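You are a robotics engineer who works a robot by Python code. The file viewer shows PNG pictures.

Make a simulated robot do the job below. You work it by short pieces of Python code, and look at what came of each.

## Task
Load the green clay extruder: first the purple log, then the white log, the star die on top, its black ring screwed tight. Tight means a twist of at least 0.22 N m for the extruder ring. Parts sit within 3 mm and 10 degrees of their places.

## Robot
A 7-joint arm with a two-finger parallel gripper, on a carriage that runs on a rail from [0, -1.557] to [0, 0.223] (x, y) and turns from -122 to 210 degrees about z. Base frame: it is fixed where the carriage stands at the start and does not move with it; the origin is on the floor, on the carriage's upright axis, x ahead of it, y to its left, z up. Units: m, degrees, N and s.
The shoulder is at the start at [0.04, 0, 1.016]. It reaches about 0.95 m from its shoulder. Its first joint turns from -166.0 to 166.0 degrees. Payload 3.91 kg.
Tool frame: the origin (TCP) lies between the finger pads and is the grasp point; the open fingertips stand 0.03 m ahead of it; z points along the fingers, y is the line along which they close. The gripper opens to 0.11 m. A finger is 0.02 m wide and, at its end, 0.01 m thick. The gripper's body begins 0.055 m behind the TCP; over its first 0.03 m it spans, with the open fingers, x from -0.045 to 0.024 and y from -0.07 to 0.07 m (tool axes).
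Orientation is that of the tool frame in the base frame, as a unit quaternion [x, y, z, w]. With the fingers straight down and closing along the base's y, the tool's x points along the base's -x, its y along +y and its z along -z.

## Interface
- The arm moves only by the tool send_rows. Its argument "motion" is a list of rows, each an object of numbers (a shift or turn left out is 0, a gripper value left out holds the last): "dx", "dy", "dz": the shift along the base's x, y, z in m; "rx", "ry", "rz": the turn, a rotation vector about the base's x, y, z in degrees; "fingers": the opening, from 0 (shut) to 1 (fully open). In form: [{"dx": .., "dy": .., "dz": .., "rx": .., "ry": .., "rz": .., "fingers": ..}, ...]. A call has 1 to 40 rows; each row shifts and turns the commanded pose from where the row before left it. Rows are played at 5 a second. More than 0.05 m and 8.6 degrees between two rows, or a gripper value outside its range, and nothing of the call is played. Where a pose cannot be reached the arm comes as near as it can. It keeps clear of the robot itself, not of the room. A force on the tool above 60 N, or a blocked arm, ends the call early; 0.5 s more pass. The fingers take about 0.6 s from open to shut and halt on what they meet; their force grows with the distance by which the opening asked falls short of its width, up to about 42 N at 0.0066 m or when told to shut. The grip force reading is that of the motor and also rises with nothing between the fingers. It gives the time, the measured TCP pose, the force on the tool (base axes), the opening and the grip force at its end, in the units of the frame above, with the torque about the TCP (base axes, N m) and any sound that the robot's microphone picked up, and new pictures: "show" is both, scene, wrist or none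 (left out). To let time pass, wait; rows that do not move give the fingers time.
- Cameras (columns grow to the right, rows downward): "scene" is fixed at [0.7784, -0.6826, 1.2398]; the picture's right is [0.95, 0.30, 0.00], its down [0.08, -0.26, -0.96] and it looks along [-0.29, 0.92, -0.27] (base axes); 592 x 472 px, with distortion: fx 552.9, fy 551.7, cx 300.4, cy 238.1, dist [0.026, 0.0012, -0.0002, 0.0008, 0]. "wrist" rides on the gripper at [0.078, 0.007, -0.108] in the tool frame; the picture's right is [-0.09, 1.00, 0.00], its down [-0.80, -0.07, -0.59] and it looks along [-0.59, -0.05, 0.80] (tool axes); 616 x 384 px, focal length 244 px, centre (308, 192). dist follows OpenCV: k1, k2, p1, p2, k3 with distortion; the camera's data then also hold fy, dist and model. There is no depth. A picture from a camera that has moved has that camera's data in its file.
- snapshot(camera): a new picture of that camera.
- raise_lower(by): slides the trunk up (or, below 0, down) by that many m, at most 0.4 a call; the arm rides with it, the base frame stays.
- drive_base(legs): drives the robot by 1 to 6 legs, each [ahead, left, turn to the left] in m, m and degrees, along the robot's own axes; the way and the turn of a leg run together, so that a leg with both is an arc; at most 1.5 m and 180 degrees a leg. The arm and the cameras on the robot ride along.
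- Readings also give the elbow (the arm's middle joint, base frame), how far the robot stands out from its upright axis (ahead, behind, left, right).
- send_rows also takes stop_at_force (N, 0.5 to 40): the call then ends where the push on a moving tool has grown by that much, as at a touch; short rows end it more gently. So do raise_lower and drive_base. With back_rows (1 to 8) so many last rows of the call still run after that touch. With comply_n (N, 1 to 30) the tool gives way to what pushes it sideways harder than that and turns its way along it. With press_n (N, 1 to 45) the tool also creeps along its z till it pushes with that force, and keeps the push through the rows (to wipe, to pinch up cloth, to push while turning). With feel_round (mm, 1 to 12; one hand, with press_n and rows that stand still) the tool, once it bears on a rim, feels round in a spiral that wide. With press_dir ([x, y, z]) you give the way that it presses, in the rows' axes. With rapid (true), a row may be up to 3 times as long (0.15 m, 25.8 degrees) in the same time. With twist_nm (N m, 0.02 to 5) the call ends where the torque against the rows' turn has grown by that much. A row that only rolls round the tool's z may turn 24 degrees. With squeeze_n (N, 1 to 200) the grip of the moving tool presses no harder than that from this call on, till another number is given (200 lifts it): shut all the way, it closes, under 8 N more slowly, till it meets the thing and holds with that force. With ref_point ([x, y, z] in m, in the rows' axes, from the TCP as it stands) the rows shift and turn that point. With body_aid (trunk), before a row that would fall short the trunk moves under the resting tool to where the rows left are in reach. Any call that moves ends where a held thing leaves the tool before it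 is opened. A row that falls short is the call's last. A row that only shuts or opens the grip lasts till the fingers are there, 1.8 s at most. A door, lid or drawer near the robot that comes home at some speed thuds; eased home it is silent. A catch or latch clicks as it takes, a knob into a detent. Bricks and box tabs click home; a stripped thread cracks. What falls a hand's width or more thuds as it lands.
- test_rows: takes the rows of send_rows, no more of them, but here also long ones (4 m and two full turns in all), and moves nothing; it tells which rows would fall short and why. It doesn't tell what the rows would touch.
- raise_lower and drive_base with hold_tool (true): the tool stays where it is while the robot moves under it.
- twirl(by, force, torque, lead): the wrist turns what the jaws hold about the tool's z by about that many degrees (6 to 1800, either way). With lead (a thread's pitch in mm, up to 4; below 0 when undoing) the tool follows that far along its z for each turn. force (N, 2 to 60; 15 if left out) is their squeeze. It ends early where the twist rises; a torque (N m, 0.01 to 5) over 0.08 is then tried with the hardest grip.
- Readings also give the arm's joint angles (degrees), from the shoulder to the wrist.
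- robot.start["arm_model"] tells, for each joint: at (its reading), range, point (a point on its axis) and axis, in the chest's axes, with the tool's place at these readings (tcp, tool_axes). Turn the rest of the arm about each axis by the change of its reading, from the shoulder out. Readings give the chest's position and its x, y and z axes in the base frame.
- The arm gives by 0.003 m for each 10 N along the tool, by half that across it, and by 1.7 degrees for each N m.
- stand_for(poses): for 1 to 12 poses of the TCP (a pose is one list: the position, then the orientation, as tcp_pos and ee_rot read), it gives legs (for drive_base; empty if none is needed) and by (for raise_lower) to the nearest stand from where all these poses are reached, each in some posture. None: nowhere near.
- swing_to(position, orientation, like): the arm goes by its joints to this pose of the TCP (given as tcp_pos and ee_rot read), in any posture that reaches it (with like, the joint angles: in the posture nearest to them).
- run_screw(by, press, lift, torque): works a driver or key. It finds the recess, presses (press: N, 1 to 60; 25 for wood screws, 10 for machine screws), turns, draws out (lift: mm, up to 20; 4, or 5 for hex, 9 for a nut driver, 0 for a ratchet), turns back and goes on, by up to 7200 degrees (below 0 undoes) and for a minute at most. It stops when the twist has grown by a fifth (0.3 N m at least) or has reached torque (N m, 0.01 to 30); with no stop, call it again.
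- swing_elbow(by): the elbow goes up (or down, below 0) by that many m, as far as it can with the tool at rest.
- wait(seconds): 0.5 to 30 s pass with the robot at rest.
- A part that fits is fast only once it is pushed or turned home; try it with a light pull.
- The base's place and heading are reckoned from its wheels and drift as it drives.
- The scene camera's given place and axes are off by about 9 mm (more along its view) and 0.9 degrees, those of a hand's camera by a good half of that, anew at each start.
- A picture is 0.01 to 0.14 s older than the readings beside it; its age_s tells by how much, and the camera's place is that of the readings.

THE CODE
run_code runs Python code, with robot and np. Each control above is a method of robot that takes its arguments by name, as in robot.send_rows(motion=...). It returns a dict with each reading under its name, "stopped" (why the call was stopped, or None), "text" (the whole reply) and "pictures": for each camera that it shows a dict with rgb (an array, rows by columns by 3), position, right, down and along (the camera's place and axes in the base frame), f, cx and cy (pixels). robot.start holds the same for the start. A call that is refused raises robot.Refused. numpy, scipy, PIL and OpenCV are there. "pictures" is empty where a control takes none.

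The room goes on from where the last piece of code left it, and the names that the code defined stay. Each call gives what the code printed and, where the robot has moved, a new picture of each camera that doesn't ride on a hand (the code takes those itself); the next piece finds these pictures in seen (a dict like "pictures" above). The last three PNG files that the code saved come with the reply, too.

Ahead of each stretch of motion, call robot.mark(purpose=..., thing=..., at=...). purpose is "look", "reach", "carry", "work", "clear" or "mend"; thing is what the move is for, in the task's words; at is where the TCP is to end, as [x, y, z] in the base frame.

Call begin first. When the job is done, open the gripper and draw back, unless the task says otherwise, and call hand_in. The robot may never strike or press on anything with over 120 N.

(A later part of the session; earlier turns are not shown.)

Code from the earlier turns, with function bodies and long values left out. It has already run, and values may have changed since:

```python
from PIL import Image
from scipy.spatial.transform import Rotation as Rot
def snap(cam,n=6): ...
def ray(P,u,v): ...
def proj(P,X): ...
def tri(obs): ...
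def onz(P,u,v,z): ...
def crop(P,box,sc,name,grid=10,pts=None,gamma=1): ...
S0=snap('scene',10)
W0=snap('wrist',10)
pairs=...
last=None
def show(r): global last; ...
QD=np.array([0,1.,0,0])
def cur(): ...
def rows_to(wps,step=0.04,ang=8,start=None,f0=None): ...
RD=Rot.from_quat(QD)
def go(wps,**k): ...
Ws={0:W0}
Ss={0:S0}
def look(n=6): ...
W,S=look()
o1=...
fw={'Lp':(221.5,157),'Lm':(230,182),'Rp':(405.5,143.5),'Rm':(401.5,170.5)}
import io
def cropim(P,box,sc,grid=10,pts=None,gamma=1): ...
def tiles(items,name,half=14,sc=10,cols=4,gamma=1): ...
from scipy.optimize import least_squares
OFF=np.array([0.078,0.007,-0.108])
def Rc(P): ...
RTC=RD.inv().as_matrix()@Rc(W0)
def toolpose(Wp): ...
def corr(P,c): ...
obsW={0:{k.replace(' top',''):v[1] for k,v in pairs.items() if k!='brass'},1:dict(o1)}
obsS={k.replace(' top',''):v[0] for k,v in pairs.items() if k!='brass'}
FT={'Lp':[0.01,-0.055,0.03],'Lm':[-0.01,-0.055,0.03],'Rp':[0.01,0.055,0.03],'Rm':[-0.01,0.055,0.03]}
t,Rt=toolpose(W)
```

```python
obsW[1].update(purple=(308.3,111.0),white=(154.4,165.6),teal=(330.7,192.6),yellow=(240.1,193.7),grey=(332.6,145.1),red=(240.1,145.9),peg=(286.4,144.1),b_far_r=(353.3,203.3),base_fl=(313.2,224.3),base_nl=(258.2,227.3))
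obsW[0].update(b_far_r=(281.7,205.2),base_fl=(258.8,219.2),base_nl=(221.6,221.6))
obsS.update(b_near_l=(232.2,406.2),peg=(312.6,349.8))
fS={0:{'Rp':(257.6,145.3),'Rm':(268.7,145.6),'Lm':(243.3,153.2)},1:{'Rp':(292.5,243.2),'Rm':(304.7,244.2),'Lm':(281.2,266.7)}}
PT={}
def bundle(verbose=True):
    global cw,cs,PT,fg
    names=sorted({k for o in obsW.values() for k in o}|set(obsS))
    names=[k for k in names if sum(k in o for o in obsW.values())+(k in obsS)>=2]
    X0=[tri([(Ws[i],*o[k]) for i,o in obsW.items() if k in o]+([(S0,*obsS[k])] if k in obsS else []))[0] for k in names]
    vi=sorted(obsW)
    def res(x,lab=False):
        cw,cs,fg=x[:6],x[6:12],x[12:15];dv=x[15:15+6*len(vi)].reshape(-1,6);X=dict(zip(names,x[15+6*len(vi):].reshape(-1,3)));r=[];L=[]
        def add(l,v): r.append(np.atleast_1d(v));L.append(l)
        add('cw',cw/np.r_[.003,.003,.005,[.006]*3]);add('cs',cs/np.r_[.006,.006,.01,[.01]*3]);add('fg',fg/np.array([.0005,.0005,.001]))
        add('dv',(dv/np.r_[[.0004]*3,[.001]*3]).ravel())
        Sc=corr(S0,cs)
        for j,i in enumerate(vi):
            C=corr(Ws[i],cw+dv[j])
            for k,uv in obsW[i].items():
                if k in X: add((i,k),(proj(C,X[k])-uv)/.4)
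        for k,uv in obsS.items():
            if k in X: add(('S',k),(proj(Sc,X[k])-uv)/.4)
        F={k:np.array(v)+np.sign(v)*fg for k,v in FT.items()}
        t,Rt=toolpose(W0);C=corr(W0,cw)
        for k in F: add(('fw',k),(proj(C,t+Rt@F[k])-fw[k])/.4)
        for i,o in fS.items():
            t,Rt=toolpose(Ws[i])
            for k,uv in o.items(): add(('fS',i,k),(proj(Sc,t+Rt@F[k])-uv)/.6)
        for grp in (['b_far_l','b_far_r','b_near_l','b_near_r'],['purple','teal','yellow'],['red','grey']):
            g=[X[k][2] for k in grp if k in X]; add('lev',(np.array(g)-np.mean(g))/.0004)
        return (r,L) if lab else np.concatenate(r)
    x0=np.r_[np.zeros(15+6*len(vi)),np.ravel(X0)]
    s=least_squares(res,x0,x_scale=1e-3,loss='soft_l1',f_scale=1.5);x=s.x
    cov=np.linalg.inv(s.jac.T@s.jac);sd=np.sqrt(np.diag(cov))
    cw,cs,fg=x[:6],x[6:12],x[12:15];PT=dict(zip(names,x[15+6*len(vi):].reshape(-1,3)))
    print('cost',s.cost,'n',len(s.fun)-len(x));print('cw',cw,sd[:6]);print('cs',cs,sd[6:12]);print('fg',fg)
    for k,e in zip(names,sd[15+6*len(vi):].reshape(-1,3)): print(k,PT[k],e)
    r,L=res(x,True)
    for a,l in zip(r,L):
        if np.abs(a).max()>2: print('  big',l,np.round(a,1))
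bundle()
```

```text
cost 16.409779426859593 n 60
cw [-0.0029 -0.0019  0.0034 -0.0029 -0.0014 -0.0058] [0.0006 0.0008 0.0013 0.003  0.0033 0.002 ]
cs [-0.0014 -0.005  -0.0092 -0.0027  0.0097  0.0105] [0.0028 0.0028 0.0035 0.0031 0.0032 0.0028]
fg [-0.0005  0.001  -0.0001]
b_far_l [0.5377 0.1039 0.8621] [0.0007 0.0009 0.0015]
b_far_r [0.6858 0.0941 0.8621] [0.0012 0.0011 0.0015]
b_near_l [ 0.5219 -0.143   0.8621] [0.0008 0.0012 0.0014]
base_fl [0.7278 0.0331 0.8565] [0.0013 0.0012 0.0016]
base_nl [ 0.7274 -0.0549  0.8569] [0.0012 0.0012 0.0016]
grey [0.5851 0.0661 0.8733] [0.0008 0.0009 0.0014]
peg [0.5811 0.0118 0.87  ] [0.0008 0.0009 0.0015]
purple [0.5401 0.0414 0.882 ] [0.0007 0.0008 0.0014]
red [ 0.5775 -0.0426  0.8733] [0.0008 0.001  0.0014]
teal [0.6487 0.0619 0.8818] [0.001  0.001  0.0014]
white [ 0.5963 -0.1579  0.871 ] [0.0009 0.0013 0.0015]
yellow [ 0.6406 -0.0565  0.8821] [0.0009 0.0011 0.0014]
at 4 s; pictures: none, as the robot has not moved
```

```python
robot.mark(purpose='reach',thing='purple log',at=[0.540,0.0414,0.903])
go([dict(p=[0.540,0.0414,0.935],R=RD,f=0.36)])
W,S=look()
C=corr(W,cw)
crop(W,(130,60,450,280),4,'a.png',grid=20,pts=[proj(C,X) for X in PT.values()])
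crop(S,(265,290,340,360),10,'c.png',grid=5,gamma=.7)
print({k:proj(C,X) for k,X in PT.items()})
```

```text
{'stopped': None, 't': 5.1, 'tcp_pos': [0.5404, 0.0404, 0.9348], 'ee_rot': [0.0, 1.0, 0.0, -0.001], 'wrist_force': [0.4, 0.4, -0.9], 'ft_torque': [0.03, 0.04, 0.0], 'gripper_width': 0.0393, 'grasp_force': 0.1, 'joint angles': [-11.8, 38.1, -9.1, 106.7, 9.6, 36.1, -3.2]}
["joints allow a turn about the tool's z of: [220.0, -230.0]"]
view 2 cam off [ 0.0772  0.0068 -0.1072]
{'b_far_l': array([396.8574, 125.6584]), 'b_far_r': array([370.4771, 254.9376]), 'b_near_l': array([ 70.3275, 131.8706]), 'base_fl': array([317.6163, 275.8762]), 'base_nl': array([247.745 , 279.3051]), 'grey': array([347.2755, 189.0822]), 'peg': array([282.1843, 187.2683]), 'purple': array([313.967 , 146.8327]), 'red': array([216.8691, 190.5122]), 'teal': array([343.2848, 248.1918]), 'white': array([101.0115, 213.9538]), 'yellow': array([220.1054, 249.4355])}
at 5 s; pictures: scene, a.png, c.png
```

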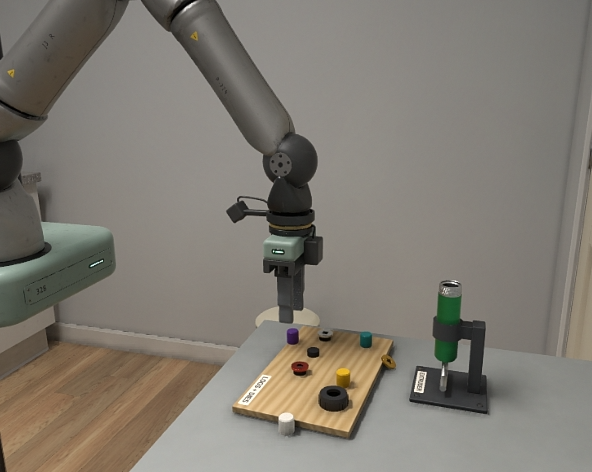

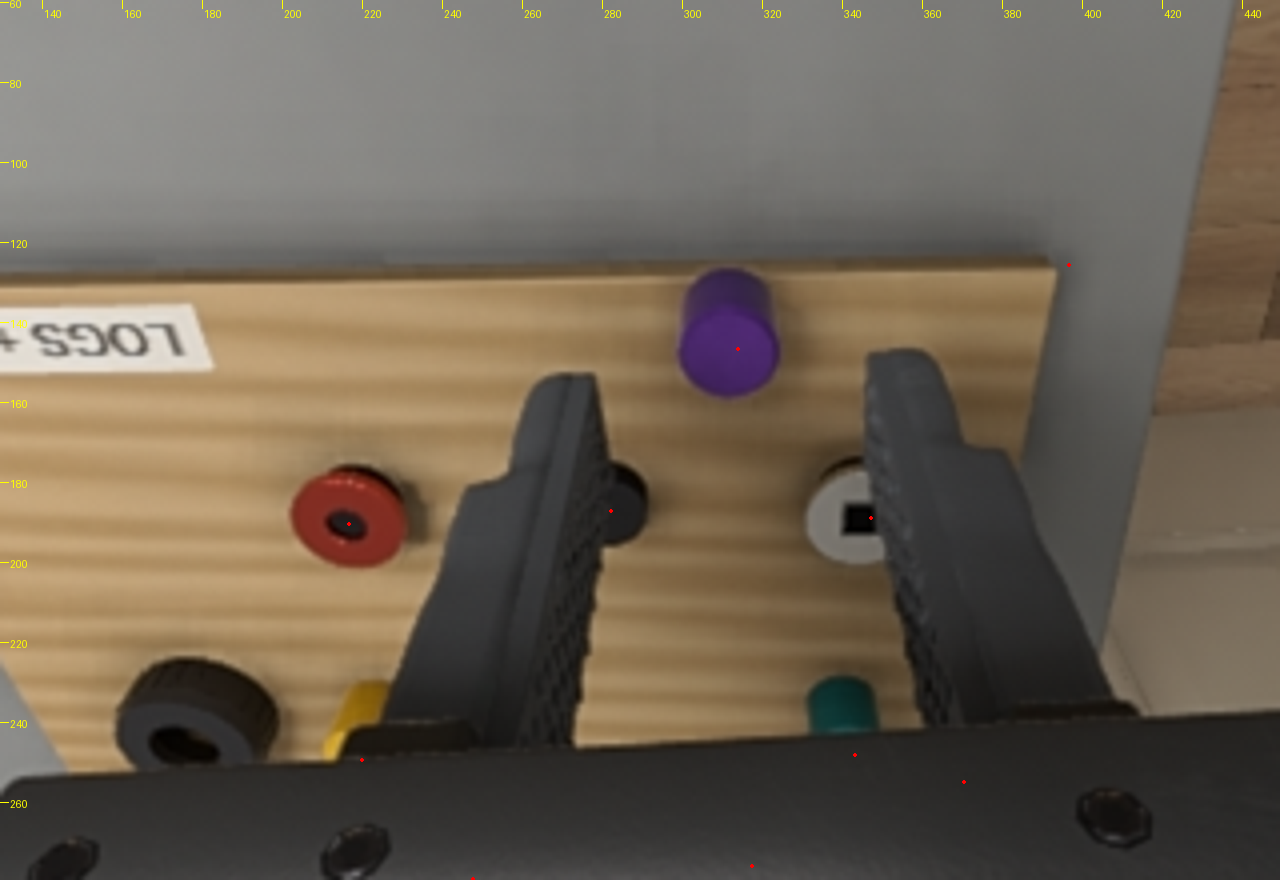

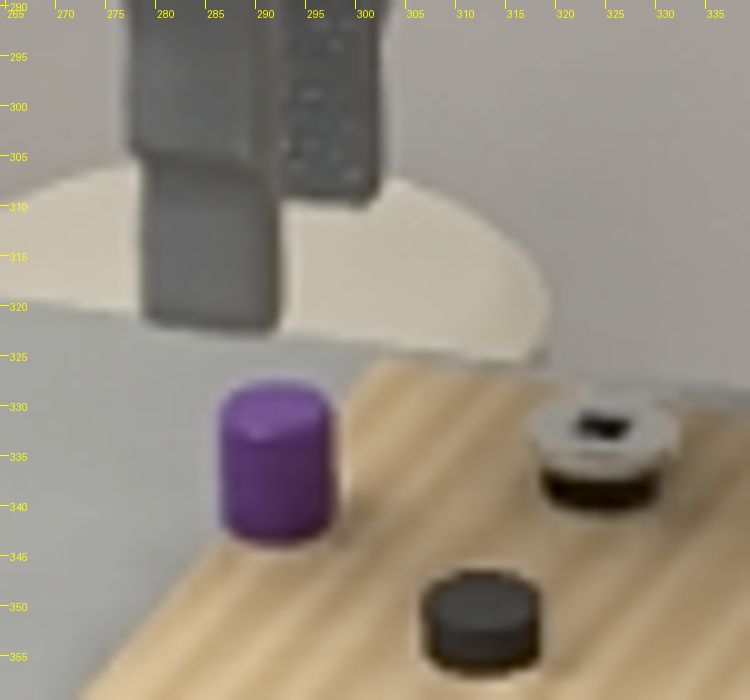

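```python
obsW[2]={'purple':(311.6,147.3),'red':(216.2,190.2),'grey':(344.8,189.1),'b_far_l':(393.5,126.5),'b_near_l':(70.3,131.9),'white':(101,214)}
tiles([(W,*v) for v in obsW[2].values()]+[(W,278,152.7),(W,346.3,147.5)],'a.png')
print([robot.snapshot(camera='wrist')['pictures']['wrist']['position'] for i in range(3)])
print(robot.snapshot(camera='wrist').keys())
```

```text
[array([0.4634, 0.0472, 1.0422]), array([0.4634, 0.0472, 1.0422]), array([0.4634, 0.0472, 1.0422])]
dict_keys(['stopped', 'text', 'taken', 'pictures'])
at 5 s; pictures: a.png
```

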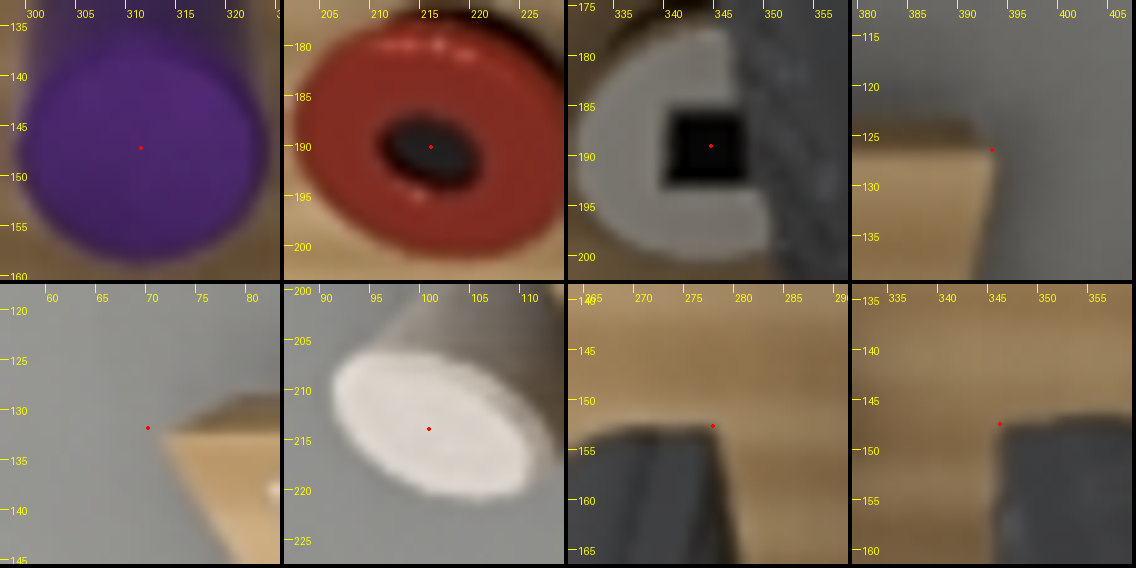

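```python
obsW[2].update(b_near_l=(71.3,132.5),white=(101.5,213.3),red=(216.1,190.0))
fW=[(0.1099,fw),(0.0393,{'Lp':(278.2,152.6),'Rp':(346.2,147.6)})]
DV={}
def bundle(verbose=True):
    global cw,cs,PT,fg,DV
    names=sorted({k for o in obsW.values() for k in o}|set(obsS))
    names=[k for k in names if sum(k in o for o in obsW.values())+(k in obsS)>=2]
    X0=[tri([(Ws[i],*o[k]) for i,o in obsW.items() if k in o]+([(S0,*obsS[k])] if k in obsS else []))[0] for k in names]
    vi=sorted(obsW)
    def res(x,lab=False):
        cw,cs,fg=x[:6],x[6:12],x[12:15];dv=x[15:15+6*len(vi)].reshape(-1,6);X=dict(zip(names,x[15+6*len(vi):].reshape(-1,3)));r=[];L=[]
        def add(l,v): r.append(np.atleast_1d(v));L.append(l)
        add('cw',cw/np.r_[.003,.003,.005,[.006]*3]);add('cs',cs/np.r_[.006,.006,.01,[.01]*3]);add('fg',fg/np.array([.0005,.001,.0007]))
        add('dv',(dv/np.r_[[.0007]*3,[.0015]*3]).ravel())
        Sc=corr(S0,cs)
        for j,i in enumerate(vi):
            C=corr(Ws[i],cw+dv[j])
            for k,uv in obsW[i].items():
                if k in X: add((i,k),(proj(C,X[k])-uv)/.35)
        def F(k,g): v=np.array(FT[k]);v[1]=np.sign(v[1])*g/2;return v+np.sign(v)*fg
        t,Rt=toolpose(W0);C=corr(W0,cw)
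        for g,o in fW:
            for k in o: add(('fw',g,k),(proj(C,t+Rt@F(k,g))-o[k])/.35)
        for i,o in fS.items():
            t,Rt=toolpose(corr(Ws[i],dv[vi.index(i)]) if i in vi else Ws[i])
            for k,uv in o.items(): add(('fS',i,k),(proj(Sc,t+Rt@F(k,Ws[i].get('gw',.1099)))-uv)/.6)
        for grp in (['b_far_l','b_far_r','b_near_l','b_near_r'],['purple','teal','yellow'],['red','grey']):
            g=[X[k][2] for k in grp if k in X]; add('lev',(np.array(g)-np.mean(g))/.0004)
        return (r,L) if lab else np.concatenate(r)
    x0=np.r_[np.zeros(15+6*len(vi)),np.ravel(X0)]
    s=least_squares(res,x0,x_scale=1e-3,loss='soft_l1',f_scale=1.5);x=s.x
    cov=np.linalg.inv(s.jac.T@s.jac);sd=np.sqrt(np.diag(cov))
    cw,cs,fg=x[:6],x[6:12],x[12:15];PT=dict(zip(names,x[15+6*len(vi):].reshape(-1,3)));DV=dict(zip(vi,x[15:15+6*len(vi)].reshape(-1,6)))
    print('cost',s.cost,'n',len(s.fun)-len(x));print('cw',cw,sd[:6]);print('cs',cs,sd[6:12]);print('fg',fg)
    for i in vi: print('dv',i,Rc(Ws[i])@DV[i][:3],DV[i][3:],'tool',toolpose(corr(Ws[i],DV[i]))[0],'read',Ws[i]['tcp'])
    for k,e in zip(names,sd[15+6*len(vi):].reshape(-1,3)): print(k,PT[k],e)
    r,L=res(x,True)
    for a,l in zip(r,L):
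        if np.abs(a).max()>2: print('  big',l,np.round(a,1))
bundle()
```

```text
cost 11.357638422554594 n 52
cw [-0.0029 -0.0019  0.0034 -0.0032 -0.0021 -0.0065] [0.0006 0.0007 0.001  0.0038 0.0033 0.0019]
cs [ 0.0004 -0.001  -0.003   0.0023  0.0079  0.0093] [0.0042 0.0039 0.0056 0.0046 0.005  0.0058]
fg [-0.0005  0.001  -0.0001]
dv 0 [ 0.  0. -0.] [-0.0001  0.0001  0.0003] tool [0.4288 0.1768 1.1675] read [0.4286 0.1767 1.1658]
dv 1 [ 0.0004 -0.0004 -0.0001] [-0.0005 -0.0004 -0.0003] tool [0.5344 0.0438 1.0324] read [0.5339 0.0446 1.0318]
dv 2 [-0.0005  0.0004  0.0002] [ 0.0003  0.0003 -0.0003] tool [0.5405 0.0407 0.9341] read [0.5404 0.0404 0.9348]
b_far_l [0.5395 0.1032 0.8581] [0.0011 0.0008 0.0019]
b_far_r [0.689  0.0935 0.8583] [0.002  0.0011 0.002 ]
b_near_l [ 0.5234 -0.1466  0.8582] [0.0011 0.0017 0.0019]
base_fl [0.7307 0.032  0.8541] [0.0036 0.0012 0.0039]
base_nl [ 0.7335 -0.0582  0.8512] [0.0052 0.0026 0.0055]
grey [0.5882 0.0651 0.8682] [0.0014 0.0008 0.0021]
peg [0.5844 0.0096 0.8639] [0.0019 0.0011 0.0036]
purple [0.5427 0.0399 0.8759] [0.0012 0.0007 0.0023]
red [ 0.5802 -0.0455  0.8682] [0.0014 0.0011 0.0021]
teal [0.653  0.0607 0.8758] [0.0019 0.0009 0.0023]
white [ 0.5992 -0.1624  0.8664] [0.0017 0.0023 0.0025]
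yellow [ 0.6454 -0.0603  0.8759] [0.0019 0.0013 0.0023]
at 5 s; pictures: none, as the robot has not moved
```

```python
def bundle(verbose=True):
    global cw,cs,PT,fg,DV
    names=sorted({k for o in obsW.values() for k in o}|set(obsS))
    names=[k for k in names if sum(k in o for o in obsW.values())+(k in obsS)>=2]
    X0=[tri([(Ws[i],*o[k]) for i,o in obsW.items() if k in o]+([(S0,*obsS[k])] if k in obsS else []))[0] for k in names]
    vi=sorted(obsW)
    def res(x,lab=False):
        cw,cs,fg=x[:6],x[6:12],x[12:15];dv=x[15:15+6*len(vi)].reshape(-1,6);X=dict(zip(names,x[15+6*len(vi):].reshape(-1,3)));r=[];L=[]
        def add(l,v): r.append(np.atleast_1d(v));L.append(l)
        add('cw',cw/np.r_[.003,.003,.005,[.006]*3]);add('cs',cs/np.r_[.006,.006,.01,[.01]*3]);add('fg',fg/np.array([.0005,.001,.0007]))
        add('dv',(dv/np.r_[[.0007]*3,[.0015]*3]).ravel())
        Sc=corr(S0,cs)
        for j,i in enumerate(vi):
            C=corr(Ws[i],cw+dv[j])
            for k,uv in obsW[i].items():
                if k in X: add((i,k),(proj(C,X[k])-uv)/.35)
        for k,uv in obsS.items():
            if k in X: add(('S',k),(proj(Sc,X[k])-uv)/.35)
        def F(k,g): v=np.array(FT[k]);v[1]=np.sign(v[1])*g/2;return v+np.sign(v)*fg
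        t,Rt=toolpose(W0);C=corr(W0,cw)
        for g,o in fW:
            for k in o: add(('fw',g,k),(proj(C,t+Rt@F(k,g))-o[k])/.35)
        for i,o in fS.items():
            t,Rt=toolpose(corr(Ws[i],dv[vi.index(i)]) if i in vi else Ws[i])
            for k,uv in o.items(): add(('fS',i,k),(proj(Sc,t+Rt@F(k,Ws[i].get('gw',.1099)))-uv)/.6)
        for grp in (['b_far_l','b_far_r','b_near_l','b_near_r'],['purple','teal','yellow'],['red','grey']):
            g=[X[k][2] for k in grp if k in X]; add('lev',(np.array(g)-np.mean(g))/.0004)
        return (r,L) if lab else np.concatenate(r)
    x0=np.r_[np.zeros(15+6*len(vi)),np.ravel(X0)]
    s=least_squares(res,x0,x_scale=1e-3,loss='soft_l1',f_scale=1.5);x=s.x
    cov=np.linalg.inv(s.jac.T@s.jac);sd=np.sqrt(np.diag(cov))
    cw,cs,fg=x[:6],x[6:12],x[12:15];PT=dict(zip(names,x[15+6*len(vi):].reshape(-1,3)));DV=dict(zip(vi,x[15:15+6*len(vi)].reshape(-1,6)))
    print('cost',s.cost,'n',len(s.fun)-len(x));print('cw',cw,sd[:6]);print('cs',cs,sd[6:12]);print('fg',fg)
    for i in vi: print('dv',i,Rc(Ws[i])@DV[i][:3],DV[i][3:],'tool',toolpose(corr(Ws[i],DV[i]))[0],'read',Ws[i]['tcp'])
    for k,e in zip(names,sd[15+6*len(vi):].reshape(-1,3)): print(k,PT[k],e)
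    r,L=res(x,True)
    for a,l in zip(r,L):
        if np.abs(a).max()>2: print('  big',l,np.round(a,1))
bundle()
t,Rt=toolpose(corr(W,DV[2]));Sc=corr(S0,cs)
def fpts(g): return [np.array([sx*0.0095,sy*(g/2+0.001+o),0.03]) for sx in(-1,1) for sy in(-1,1) for o in (0,0.009)]
crop(S,(265,290,340,360),10,'c.png',grid=5,gamma=.7,pts=[proj(Sc,t+Rt@p) for p in fpts(.0393)])
```

```text
cost 21.382279020612856 n 76
cw [-0.003  -0.0019  0.0027 -0.0039 -0.0012 -0.0062] [0.0005 0.0006 0.0009 0.0031 0.0031 0.0018]
cs [-0.0008 -0.0046 -0.0149 -0.0034  0.0095  0.0098] [0.0026 0.0028 0.0041 0.003  0.003  0.0028]
fg [-0.0005  0.0012 -0.    ]
dv 0 [ 0.0001 -0.0005 -0.    ] [0.0002 0.0002 0.0003] tool [0.4287 0.1763 1.1674] read [0.4286 0.1767 1.1658]
dv 1 [ 0.0004 -0.0001 -0.0007] [-0.0005 -0.0005 -0.0002] tool [0.5344 0.0441 1.0319] read [0.5339 0.0446 1.0318]
dv 2 [-0.0005  0.0008  0.0007] [ 0.      0.0002 -0.0003] tool [0.5405 0.0411 0.9346] read [0.5404 0.0404 0.9348]
b_far_l [0.5385 0.1033 0.8605] [0.0008 0.0008 0.0014]
b_far_r [0.6874 0.0936 0.8604] [0.0013 0.0011 0.0014]
b_near_l [ 0.5227 -0.1449  0.8604] [0.0009 0.0013 0.0014]
base_fl [0.7297 0.0322 0.8549] [0.0014 0.0011 0.0015]
base_nl [ 0.7293 -0.0563  0.8553] [0.0015 0.0012 0.0015]
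grey [0.5862 0.0654 0.8717] [0.0009 0.0008 0.0013]
peg [0.5821 0.0108 0.8684] [0.0009 0.0008 0.0014]
purple [0.5409 0.0405 0.8805] [0.0008 0.0007 0.0013]
red [ 0.5784 -0.0439  0.8717] [0.0009 0.0009 0.0013]
teal [0.6501 0.0612 0.8803] [0.0011 0.0009 0.0013]
white [ 0.5974 -0.1598  0.8694] [0.0011 0.0014 0.0014]
yellow [ 0.642  -0.0578  0.8806] [0.0011 0.0011 0.0013]
at 5 s; pictures: c.png
```

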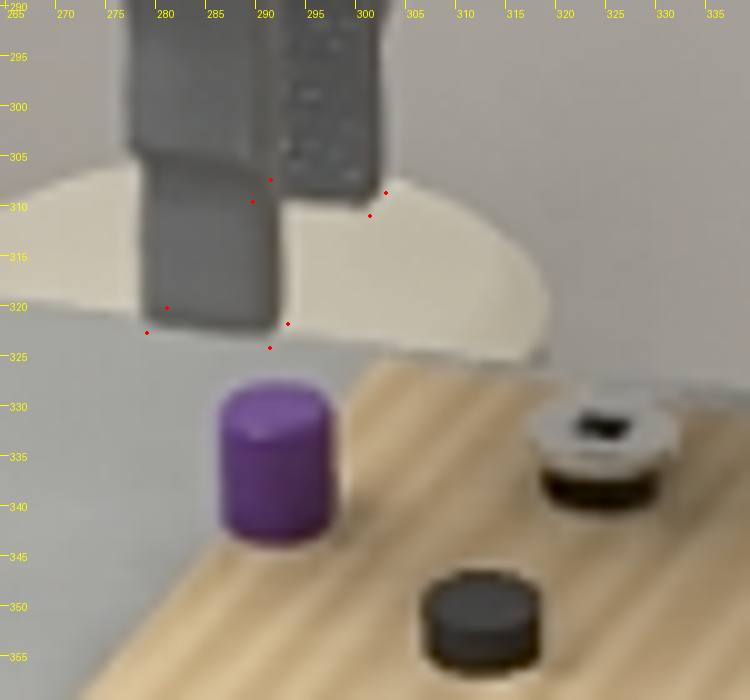

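```python
fS[2]={'Rm':(301,310.1)}
robot.mark(purpose='reach',thing='purple log',at=[0.5413,0.0402,0.9005])
rows=rows_to([dict(p=[0.5413,0.0400,0.9005],R=RD,step=0.012)])+[dict(dz=0),dict(fingers=0)]
show(robot.send_rows(motion=rows,squeeze_n=8))
W,S=look()
crop(W,(260,110,370,220),9,'a.png',grid=10,gamma=.7)
crop(S,(265,290,340,360),10,'c.png',grid=5,gamma=.7)
```

```text
{'stopped': None, 't': 8.2, 'tcp_pos': [0.5413, 0.0417, 0.901], 'ee_rot': [0.0, 1.0, -0.001, 0.003], 'wrist_force': [0.0, -0.3, -0.6], 'ft_torque': [-0.01, 0.01, 0.01], 'gripper_width': 0.0174, 'grasp_force': 10.5, 'joint angles': [-11.4, 42.0, -8.3, 106.6, 10.2, 31.8, -3.4]}
['mean force: [0.1, -0.08, -0.02]', "joints allow a turn about the tool's z of: [220.0, -230.0]"]
view 3 cam off [ 0.0785  0.0066 -0.1091]
at 8 s; pictures: scene, a.png, c.png
```

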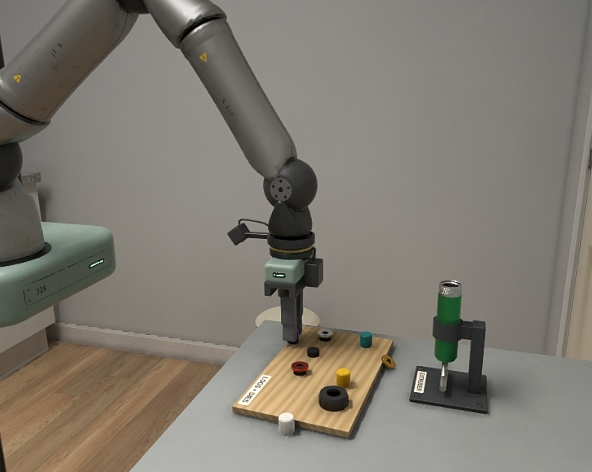

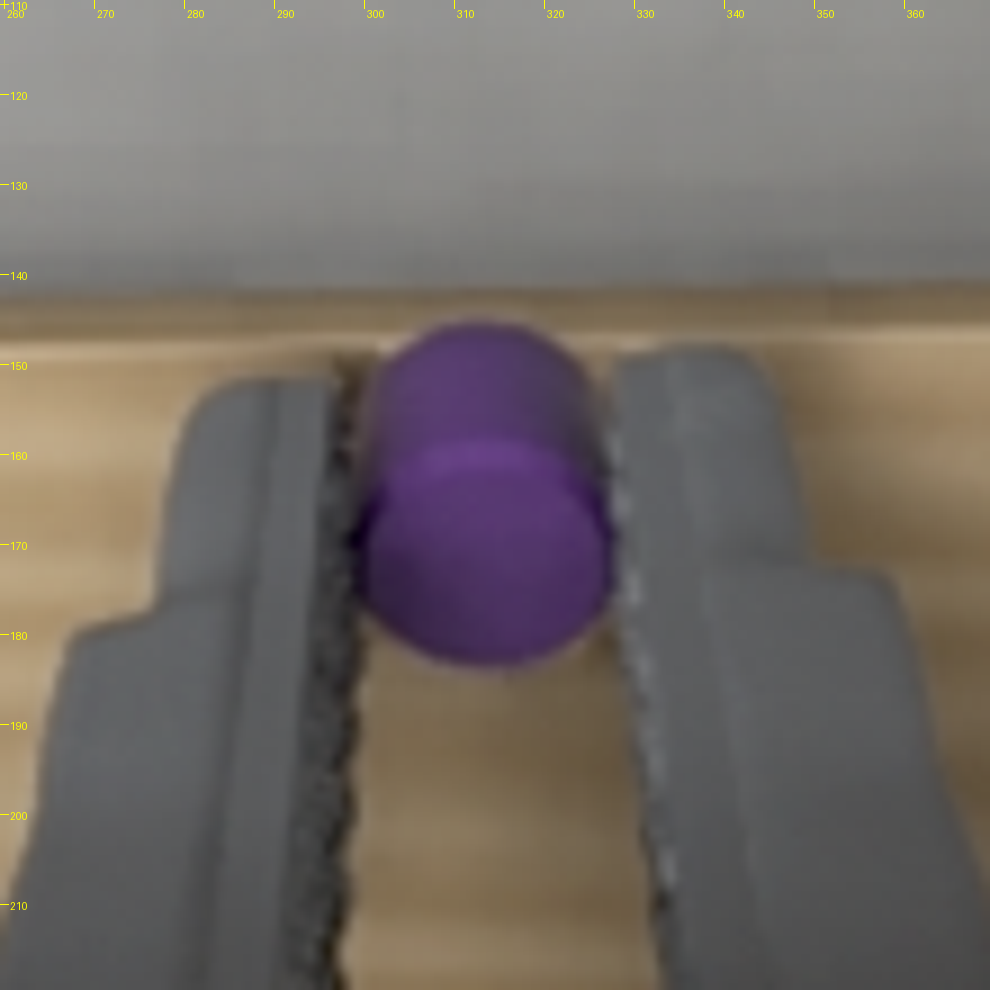

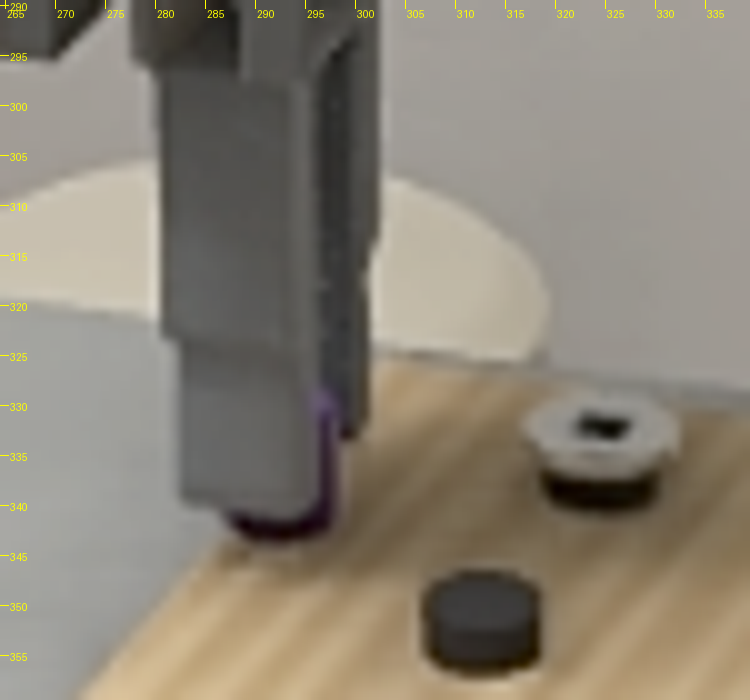

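```python
Sc=corr(S0,cs)
ym=(PT['base_fl'][1]+PT['base_nl'][1])/2
o,d=ray(Sc,449.7,283.3);M=o+d*(ym-o[1])/d[1];print(M)
wps=[dict(p=[0.543,0.041,0.94],R=RD,step=0.02),dict(p=[0.58,0.033,1.02]),dict(p=[0.68,0.008,1.09]),dict(p=[M[0],M[1],1.095],step=0.03)]
rows=rows_to(wps)
tr=robot.test_rows(motion=rows)['text'];print(tr)
if tr.startswith('every'):
    robot.mark(purpose='carry',thing='purple log',at=[float(M[0]),float(M[1]),1.03])
    show(robot.send_rows(motion=rows))
    W,S=look()
    crop(W,(160,0,460,220),4,'a.png',grid=20,gamma=.8)
    crop(W,(270,85,350,190),10,'b.png',grid=5,gamma=.7)
    crop(S,(420,200,490,310),9,'c.png',grid=5,gamma=.7)
```

```text
[ 0.7685 -0.0121  0.9999]
would fall short: row 13 (row 13: the arm is stretched; short by 0.005 m and 0.0 degrees; no clear posture reaches the last pose from here; it does with the tool turned by [21.0, -21.0, 0.0] degrees about the base axes; with body_aid the robot looks for a place from which the rows are in reach)
at 8 s; pictures: scene
```

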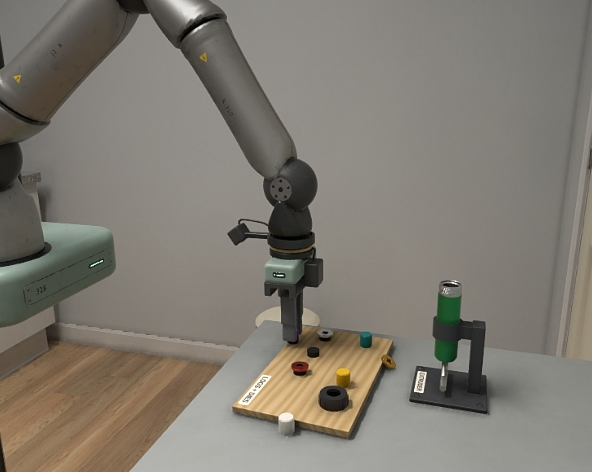

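```python
wps=[dict(p=[0.543,0.041,0.94],R=RD,step=0.02),dict(p=[0.58,0.039,1.02]),dict(p=[0.68,0.032,1.08]),dict(p=[0.745,0.027,1.085],step=0.025)]
rows=rows_to(wps)
tr=robot.test_rows(motion=rows)['text'];print(tr)
if tr.startswith('every'):
    robot.mark(purpose='carry',thing='purple log',at=[float(M[0]),float(M[1]),1.03])
    show(robot.send_rows(motion=rows))
    W,S=look()
    crop(W,(100,0,420,220),4,'a.png',grid=20,gamma=.8,pts=[proj(corr(W,cw),X) for X in list(PT.values())+[M]])
    crop(W,(235,115,345,195),10,'b.png',grid=5,gamma=.7)
    crop(S,(410,195,490,310),9,'c.png',grid=5,gamma=.7)
```

```text
every row is in reach
{'stopped': None, 't': 10.9, 'tcp_pos': [0.7455, 0.0258, 1.0854], 'ee_rot': [-0.001, 1.0, 0.001, -0.003], 'wrist_force': [-0.9, -0.6, -0.2], 'ft_torque': [-0.01, -0.02, 0.01], 'gripper_width': 0.0174, 'grasp_force': 10.6, 'joint angles': [-5.0, 59.4, -9.2, 37.8, 8.1, 83.6, -0.6]}
["joints allow a turn about the tool's z of: [180.0, -180.0]"]
view 4 cam off [ 0.0778  0.0065 -0.1068]
at 11 s; pictures: scene, a.png, b.png, c.png
```

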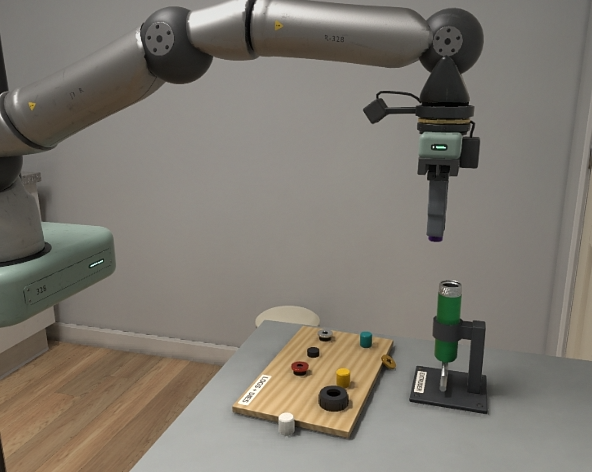

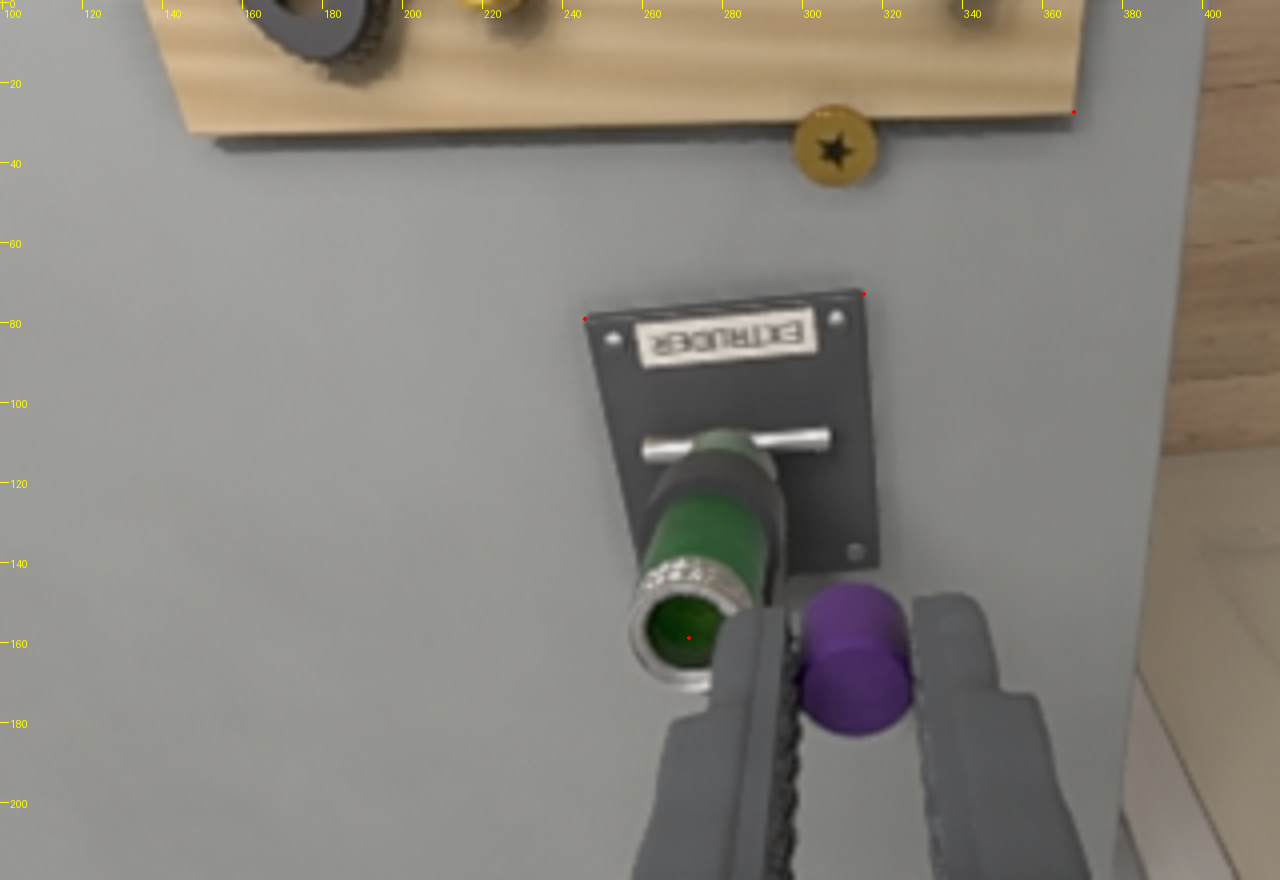

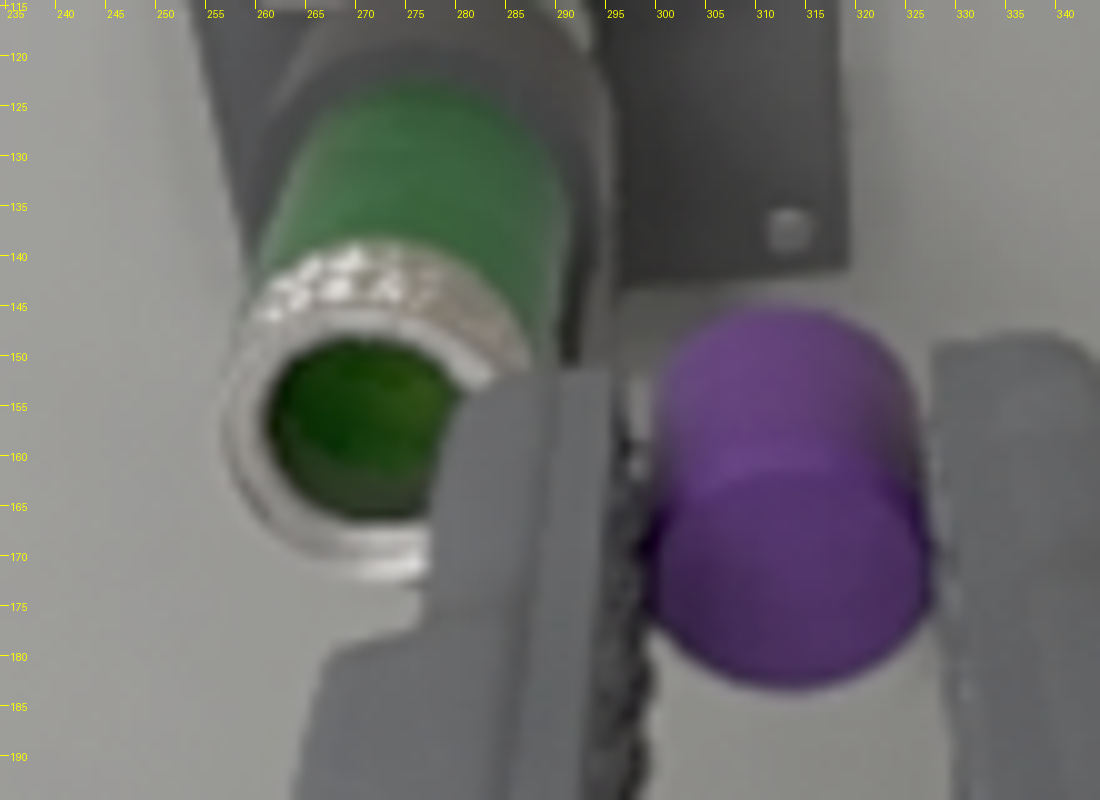

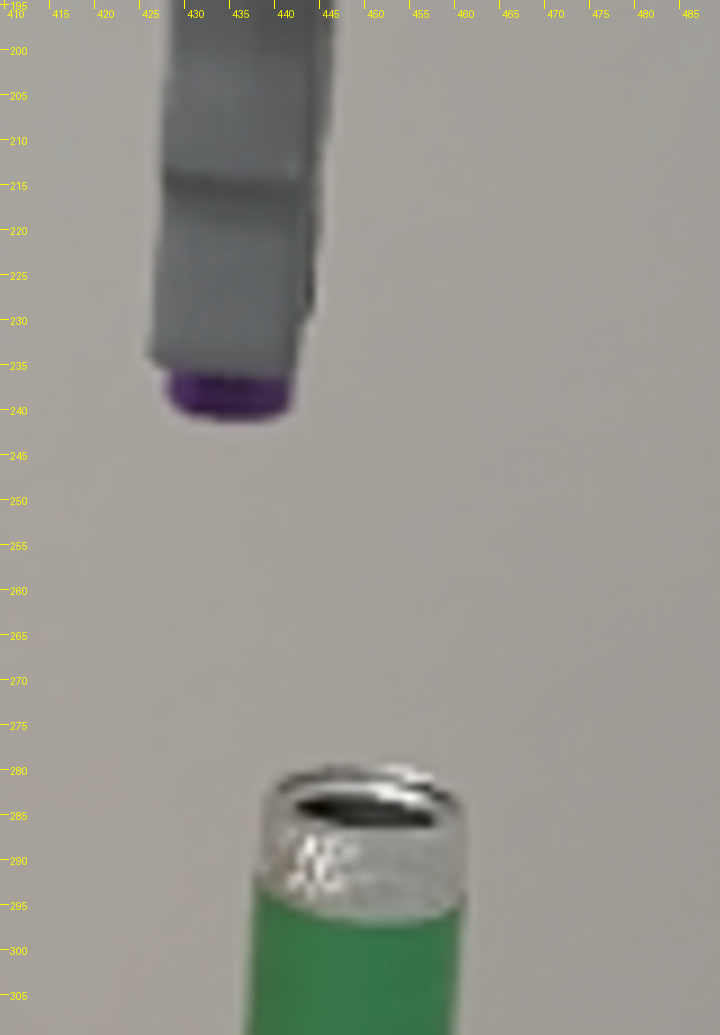

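```python
from scipy.ndimage import map_coordinates
def circ(c,r,n=(0,0,1),a=None):
    if a is None: a=np.arange(0,360,10)
    a=np.radians(a);n=np.array(n,float);n/=np.linalg.norm(n)
    e1=np.array([1.,0,0])-n[0]*n;e1/=np.linalg.norm(e1);e2=np.cross(n,e1)
    return np.array(c)+r*(np.outer(np.cos(a),e1)+np.outer(np.sin(a),e2))
def edges(P,c,r,n,a,rng=1.8,fn=None):
    p=proj(P,circ(c,r,n,a));p2=proj(P,circ(c,r,n,np.array(a)+.5));t=p2-p;t/=np.linalg.norm(t,axis=1)[:,None];nn=np.c_[t[:,1],-t[:,0]]
    s=np.arange(-rng-.6,rng+.61,.1);im=P['rgb'].astype(float)
    if fn: im=fn(im)[...,None]
    out=[]
    for q,m in zip(p,nn):
        xy=q+s[:,None]*m;v=np.stack([map_coordinates(im[...,k],[xy[:,1],xy[:,0]],order=1) for k in range(im.shape[2])],1)
        g=np.linalg.norm(v[12:]-v[:-12],axis=1);w=np.clip(g-.7*g.max(),0,None);out.append(q+m*(w@s[6:-6])/w.sum())
    return np.array(out),nn
def fit(model,x0,prior=None,it=4,rng=1.8):
    x=np.array(x0,float)
    for i in range(it):
        E=[edges(*m[:5],rng=rng if i<2 else 1.2,fn=m[5] if len(m)>5 else None) for m in model(x)]
        def res(x):
            r=[((proj(m[0],circ(*m[1:5]))-e)*nn).sum(1)/.4 for m,(e,nn) in zip(model(x),E)]
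            if prior: r.append(np.atleast_1d(prior(x)))
            return np.concatenate(r)
        s=least_squares(res,x,x_scale=1e-3,loss='soft_l1');x=s.x
    return x,np.sqrt(np.mean(s.fun**2))*.4,E
obsW[4]={'b_far_r':(367.7,27.8),'b_near_r':(146.3,32.4),'base_fl':(315,72.5),'base_nl':(245.3,78.9),'base_fr':(319.3,141.3),'brass':(308,36.7)}
obsS.update(b_near_r=(348.6,431.4),base_fr=(485.5,375),brass=(388.3,360.4))
tiles([(W,*v) for v in obsW[4].values()]+[(S0,*obsS[k]) for k in ('b_near_r','base_fr','brass')],'a.png')
bundle()
C=corr(W,cw+DV[4]);Sc=corr(S,cs);Z=(0,0,1)
t,Rt=toolpose(corr(W,DV[4]))
mm=lambda x:[(C,x[:3],x[3],Z,np.arange(-110,15,8)),(Sc,x[:3],x[3],Z,np.arange(0,181,10))]
x,e,E=fit(mm,np.r_[M,.0138]);print('rim',x,e);rim=x
mb=lambda x:[(C,[x[0],x[1],rim[2]-.002],x[2],Z,np.arange(130,380,10))]
xb,e,E=fit(mb,np.r_[rim[:2],.01]);print('bore',xb,e)
ml=lambda x:[(C,t+Rt@[x[0],x[1],x[2]],x[3],-Rt[:,2],np.arange(-60,61,10)),(C,t+Rt@[x[0],x[1],x[4]],x[3],-Rt[:,2],np.arange(110,251,10)),(Sc,t+Rt@[x[0],x[1],x[4]],x[3],-Rt[:,2],np.arange(180,361,10))]
xl,e,E=fit(ml,[0,0,.022,.0088,.04]);print('log',xl,e)
crop(W,(235,115,345,195),10,'b.png',grid=5,gamma=.7,pts=np.vstack([proj(m[0],circ(*m[1:4])) for m in mm(rim)+mb(xb)+ml(xl) if m[0] is C]))
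crop(S,(410,215,490,310),10,'c.png',grid=5,gamma=.7,pts=np.vstack([proj(m[0],circ(*m[1:4])) for m in mm(rim)+ml(xl) if m[0] is Sc]+[proj(Sc,circ(*mb(xb)[0][1:4]))]))
```

```text
cost 23.938226554324626 n 88
cw [-0.0031 -0.0019  0.0027 -0.0038 -0.0005 -0.0058] [0.0005 0.0006 0.0008 0.0028 0.0029 0.0017]
cs [-0.0017 -0.0036 -0.0147 -0.0024  0.0106  0.01  ] [0.0023 0.0025 0.0028 0.0027 0.0027 0.0026]
fg [-0.0005  0.0012 -0.    ]
dv 0 [ 0.0001 -0.0006 -0.0001] [ 0.0003 -0.0003  0.0004] tool [0.4288 0.1761 1.1674] read [0.4286 0.1767 1.1658]
dv 1 [ 0.0004 -0.0002 -0.0007] [-0.0003 -0.0009 -0.    ] tool [0.5343 0.044  1.0319] read [0.5339 0.0446 1.0318]
dv 2 [-0.0007  0.0007  0.0009] [ 0.0001  0.0004 -0.0001] tool [0.5403 0.041  0.9348] read [0.5404 0.0404 0.9348]
dv 4 [0.0001 0.0002 0.    ] [-0.0004  0.0007 -0.0002] tool [0.7457 0.0253 1.0841] read [0.7455 0.0258 1.0854]
b_far_l [0.5385 0.1033 0.8604] [0.0007 0.0007 0.0012]
b_far_r [0.6877 0.0937 0.8602] [0.0009 0.0008 0.0012]
b_near_l [ 0.5226 -0.145   0.8602] [0.0008 0.001  0.0012]
b_near_r [ 0.6711 -0.155   0.8604] [0.001  0.0011 0.0012]
base_fl [0.7295 0.0321 0.8547] [0.001  0.0008 0.0013]
base_fr [0.8229 0.0321 0.8544] [0.0012 0.0011 0.0015]
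base_nl [ 0.7292 -0.0564  0.855 ] [0.001  0.0009 0.0013]
brass [0.6906 0.0265 0.8594] [0.0009 0.0009 0.0013]
grey [0.5862 0.0653 0.8715] [0.0007 0.0007 0.0012]
peg [0.582  0.0107 0.8682] [0.0007 0.0007 0.0012]
purple [0.5408 0.0404 0.8803] [0.0006 0.0006 0.0012]
red [ 0.5783 -0.044   0.8715] [0.0007 0.0007 0.0012]
teal [0.6501 0.0611 0.8801] [0.0009 0.0008 0.0012]
white [ 0.5973 -0.1599  0.8692] [0.0009 0.0011 0.0012]
yellow [ 0.6419 -0.058   0.8804] [0.0009 0.0009 0.0012]
rim [ 0.7692 -0.0116  0.9975  0.0142] 0.44840210135401803
bore [ 0.7698 -0.0126  0.0098] 0.08283931566862997
log [-0.0002  0.0001  0.0206  0.0088  0.0391] 0.21150378917704146
at 11 s; pictures: a.png, b.png, c.png
```

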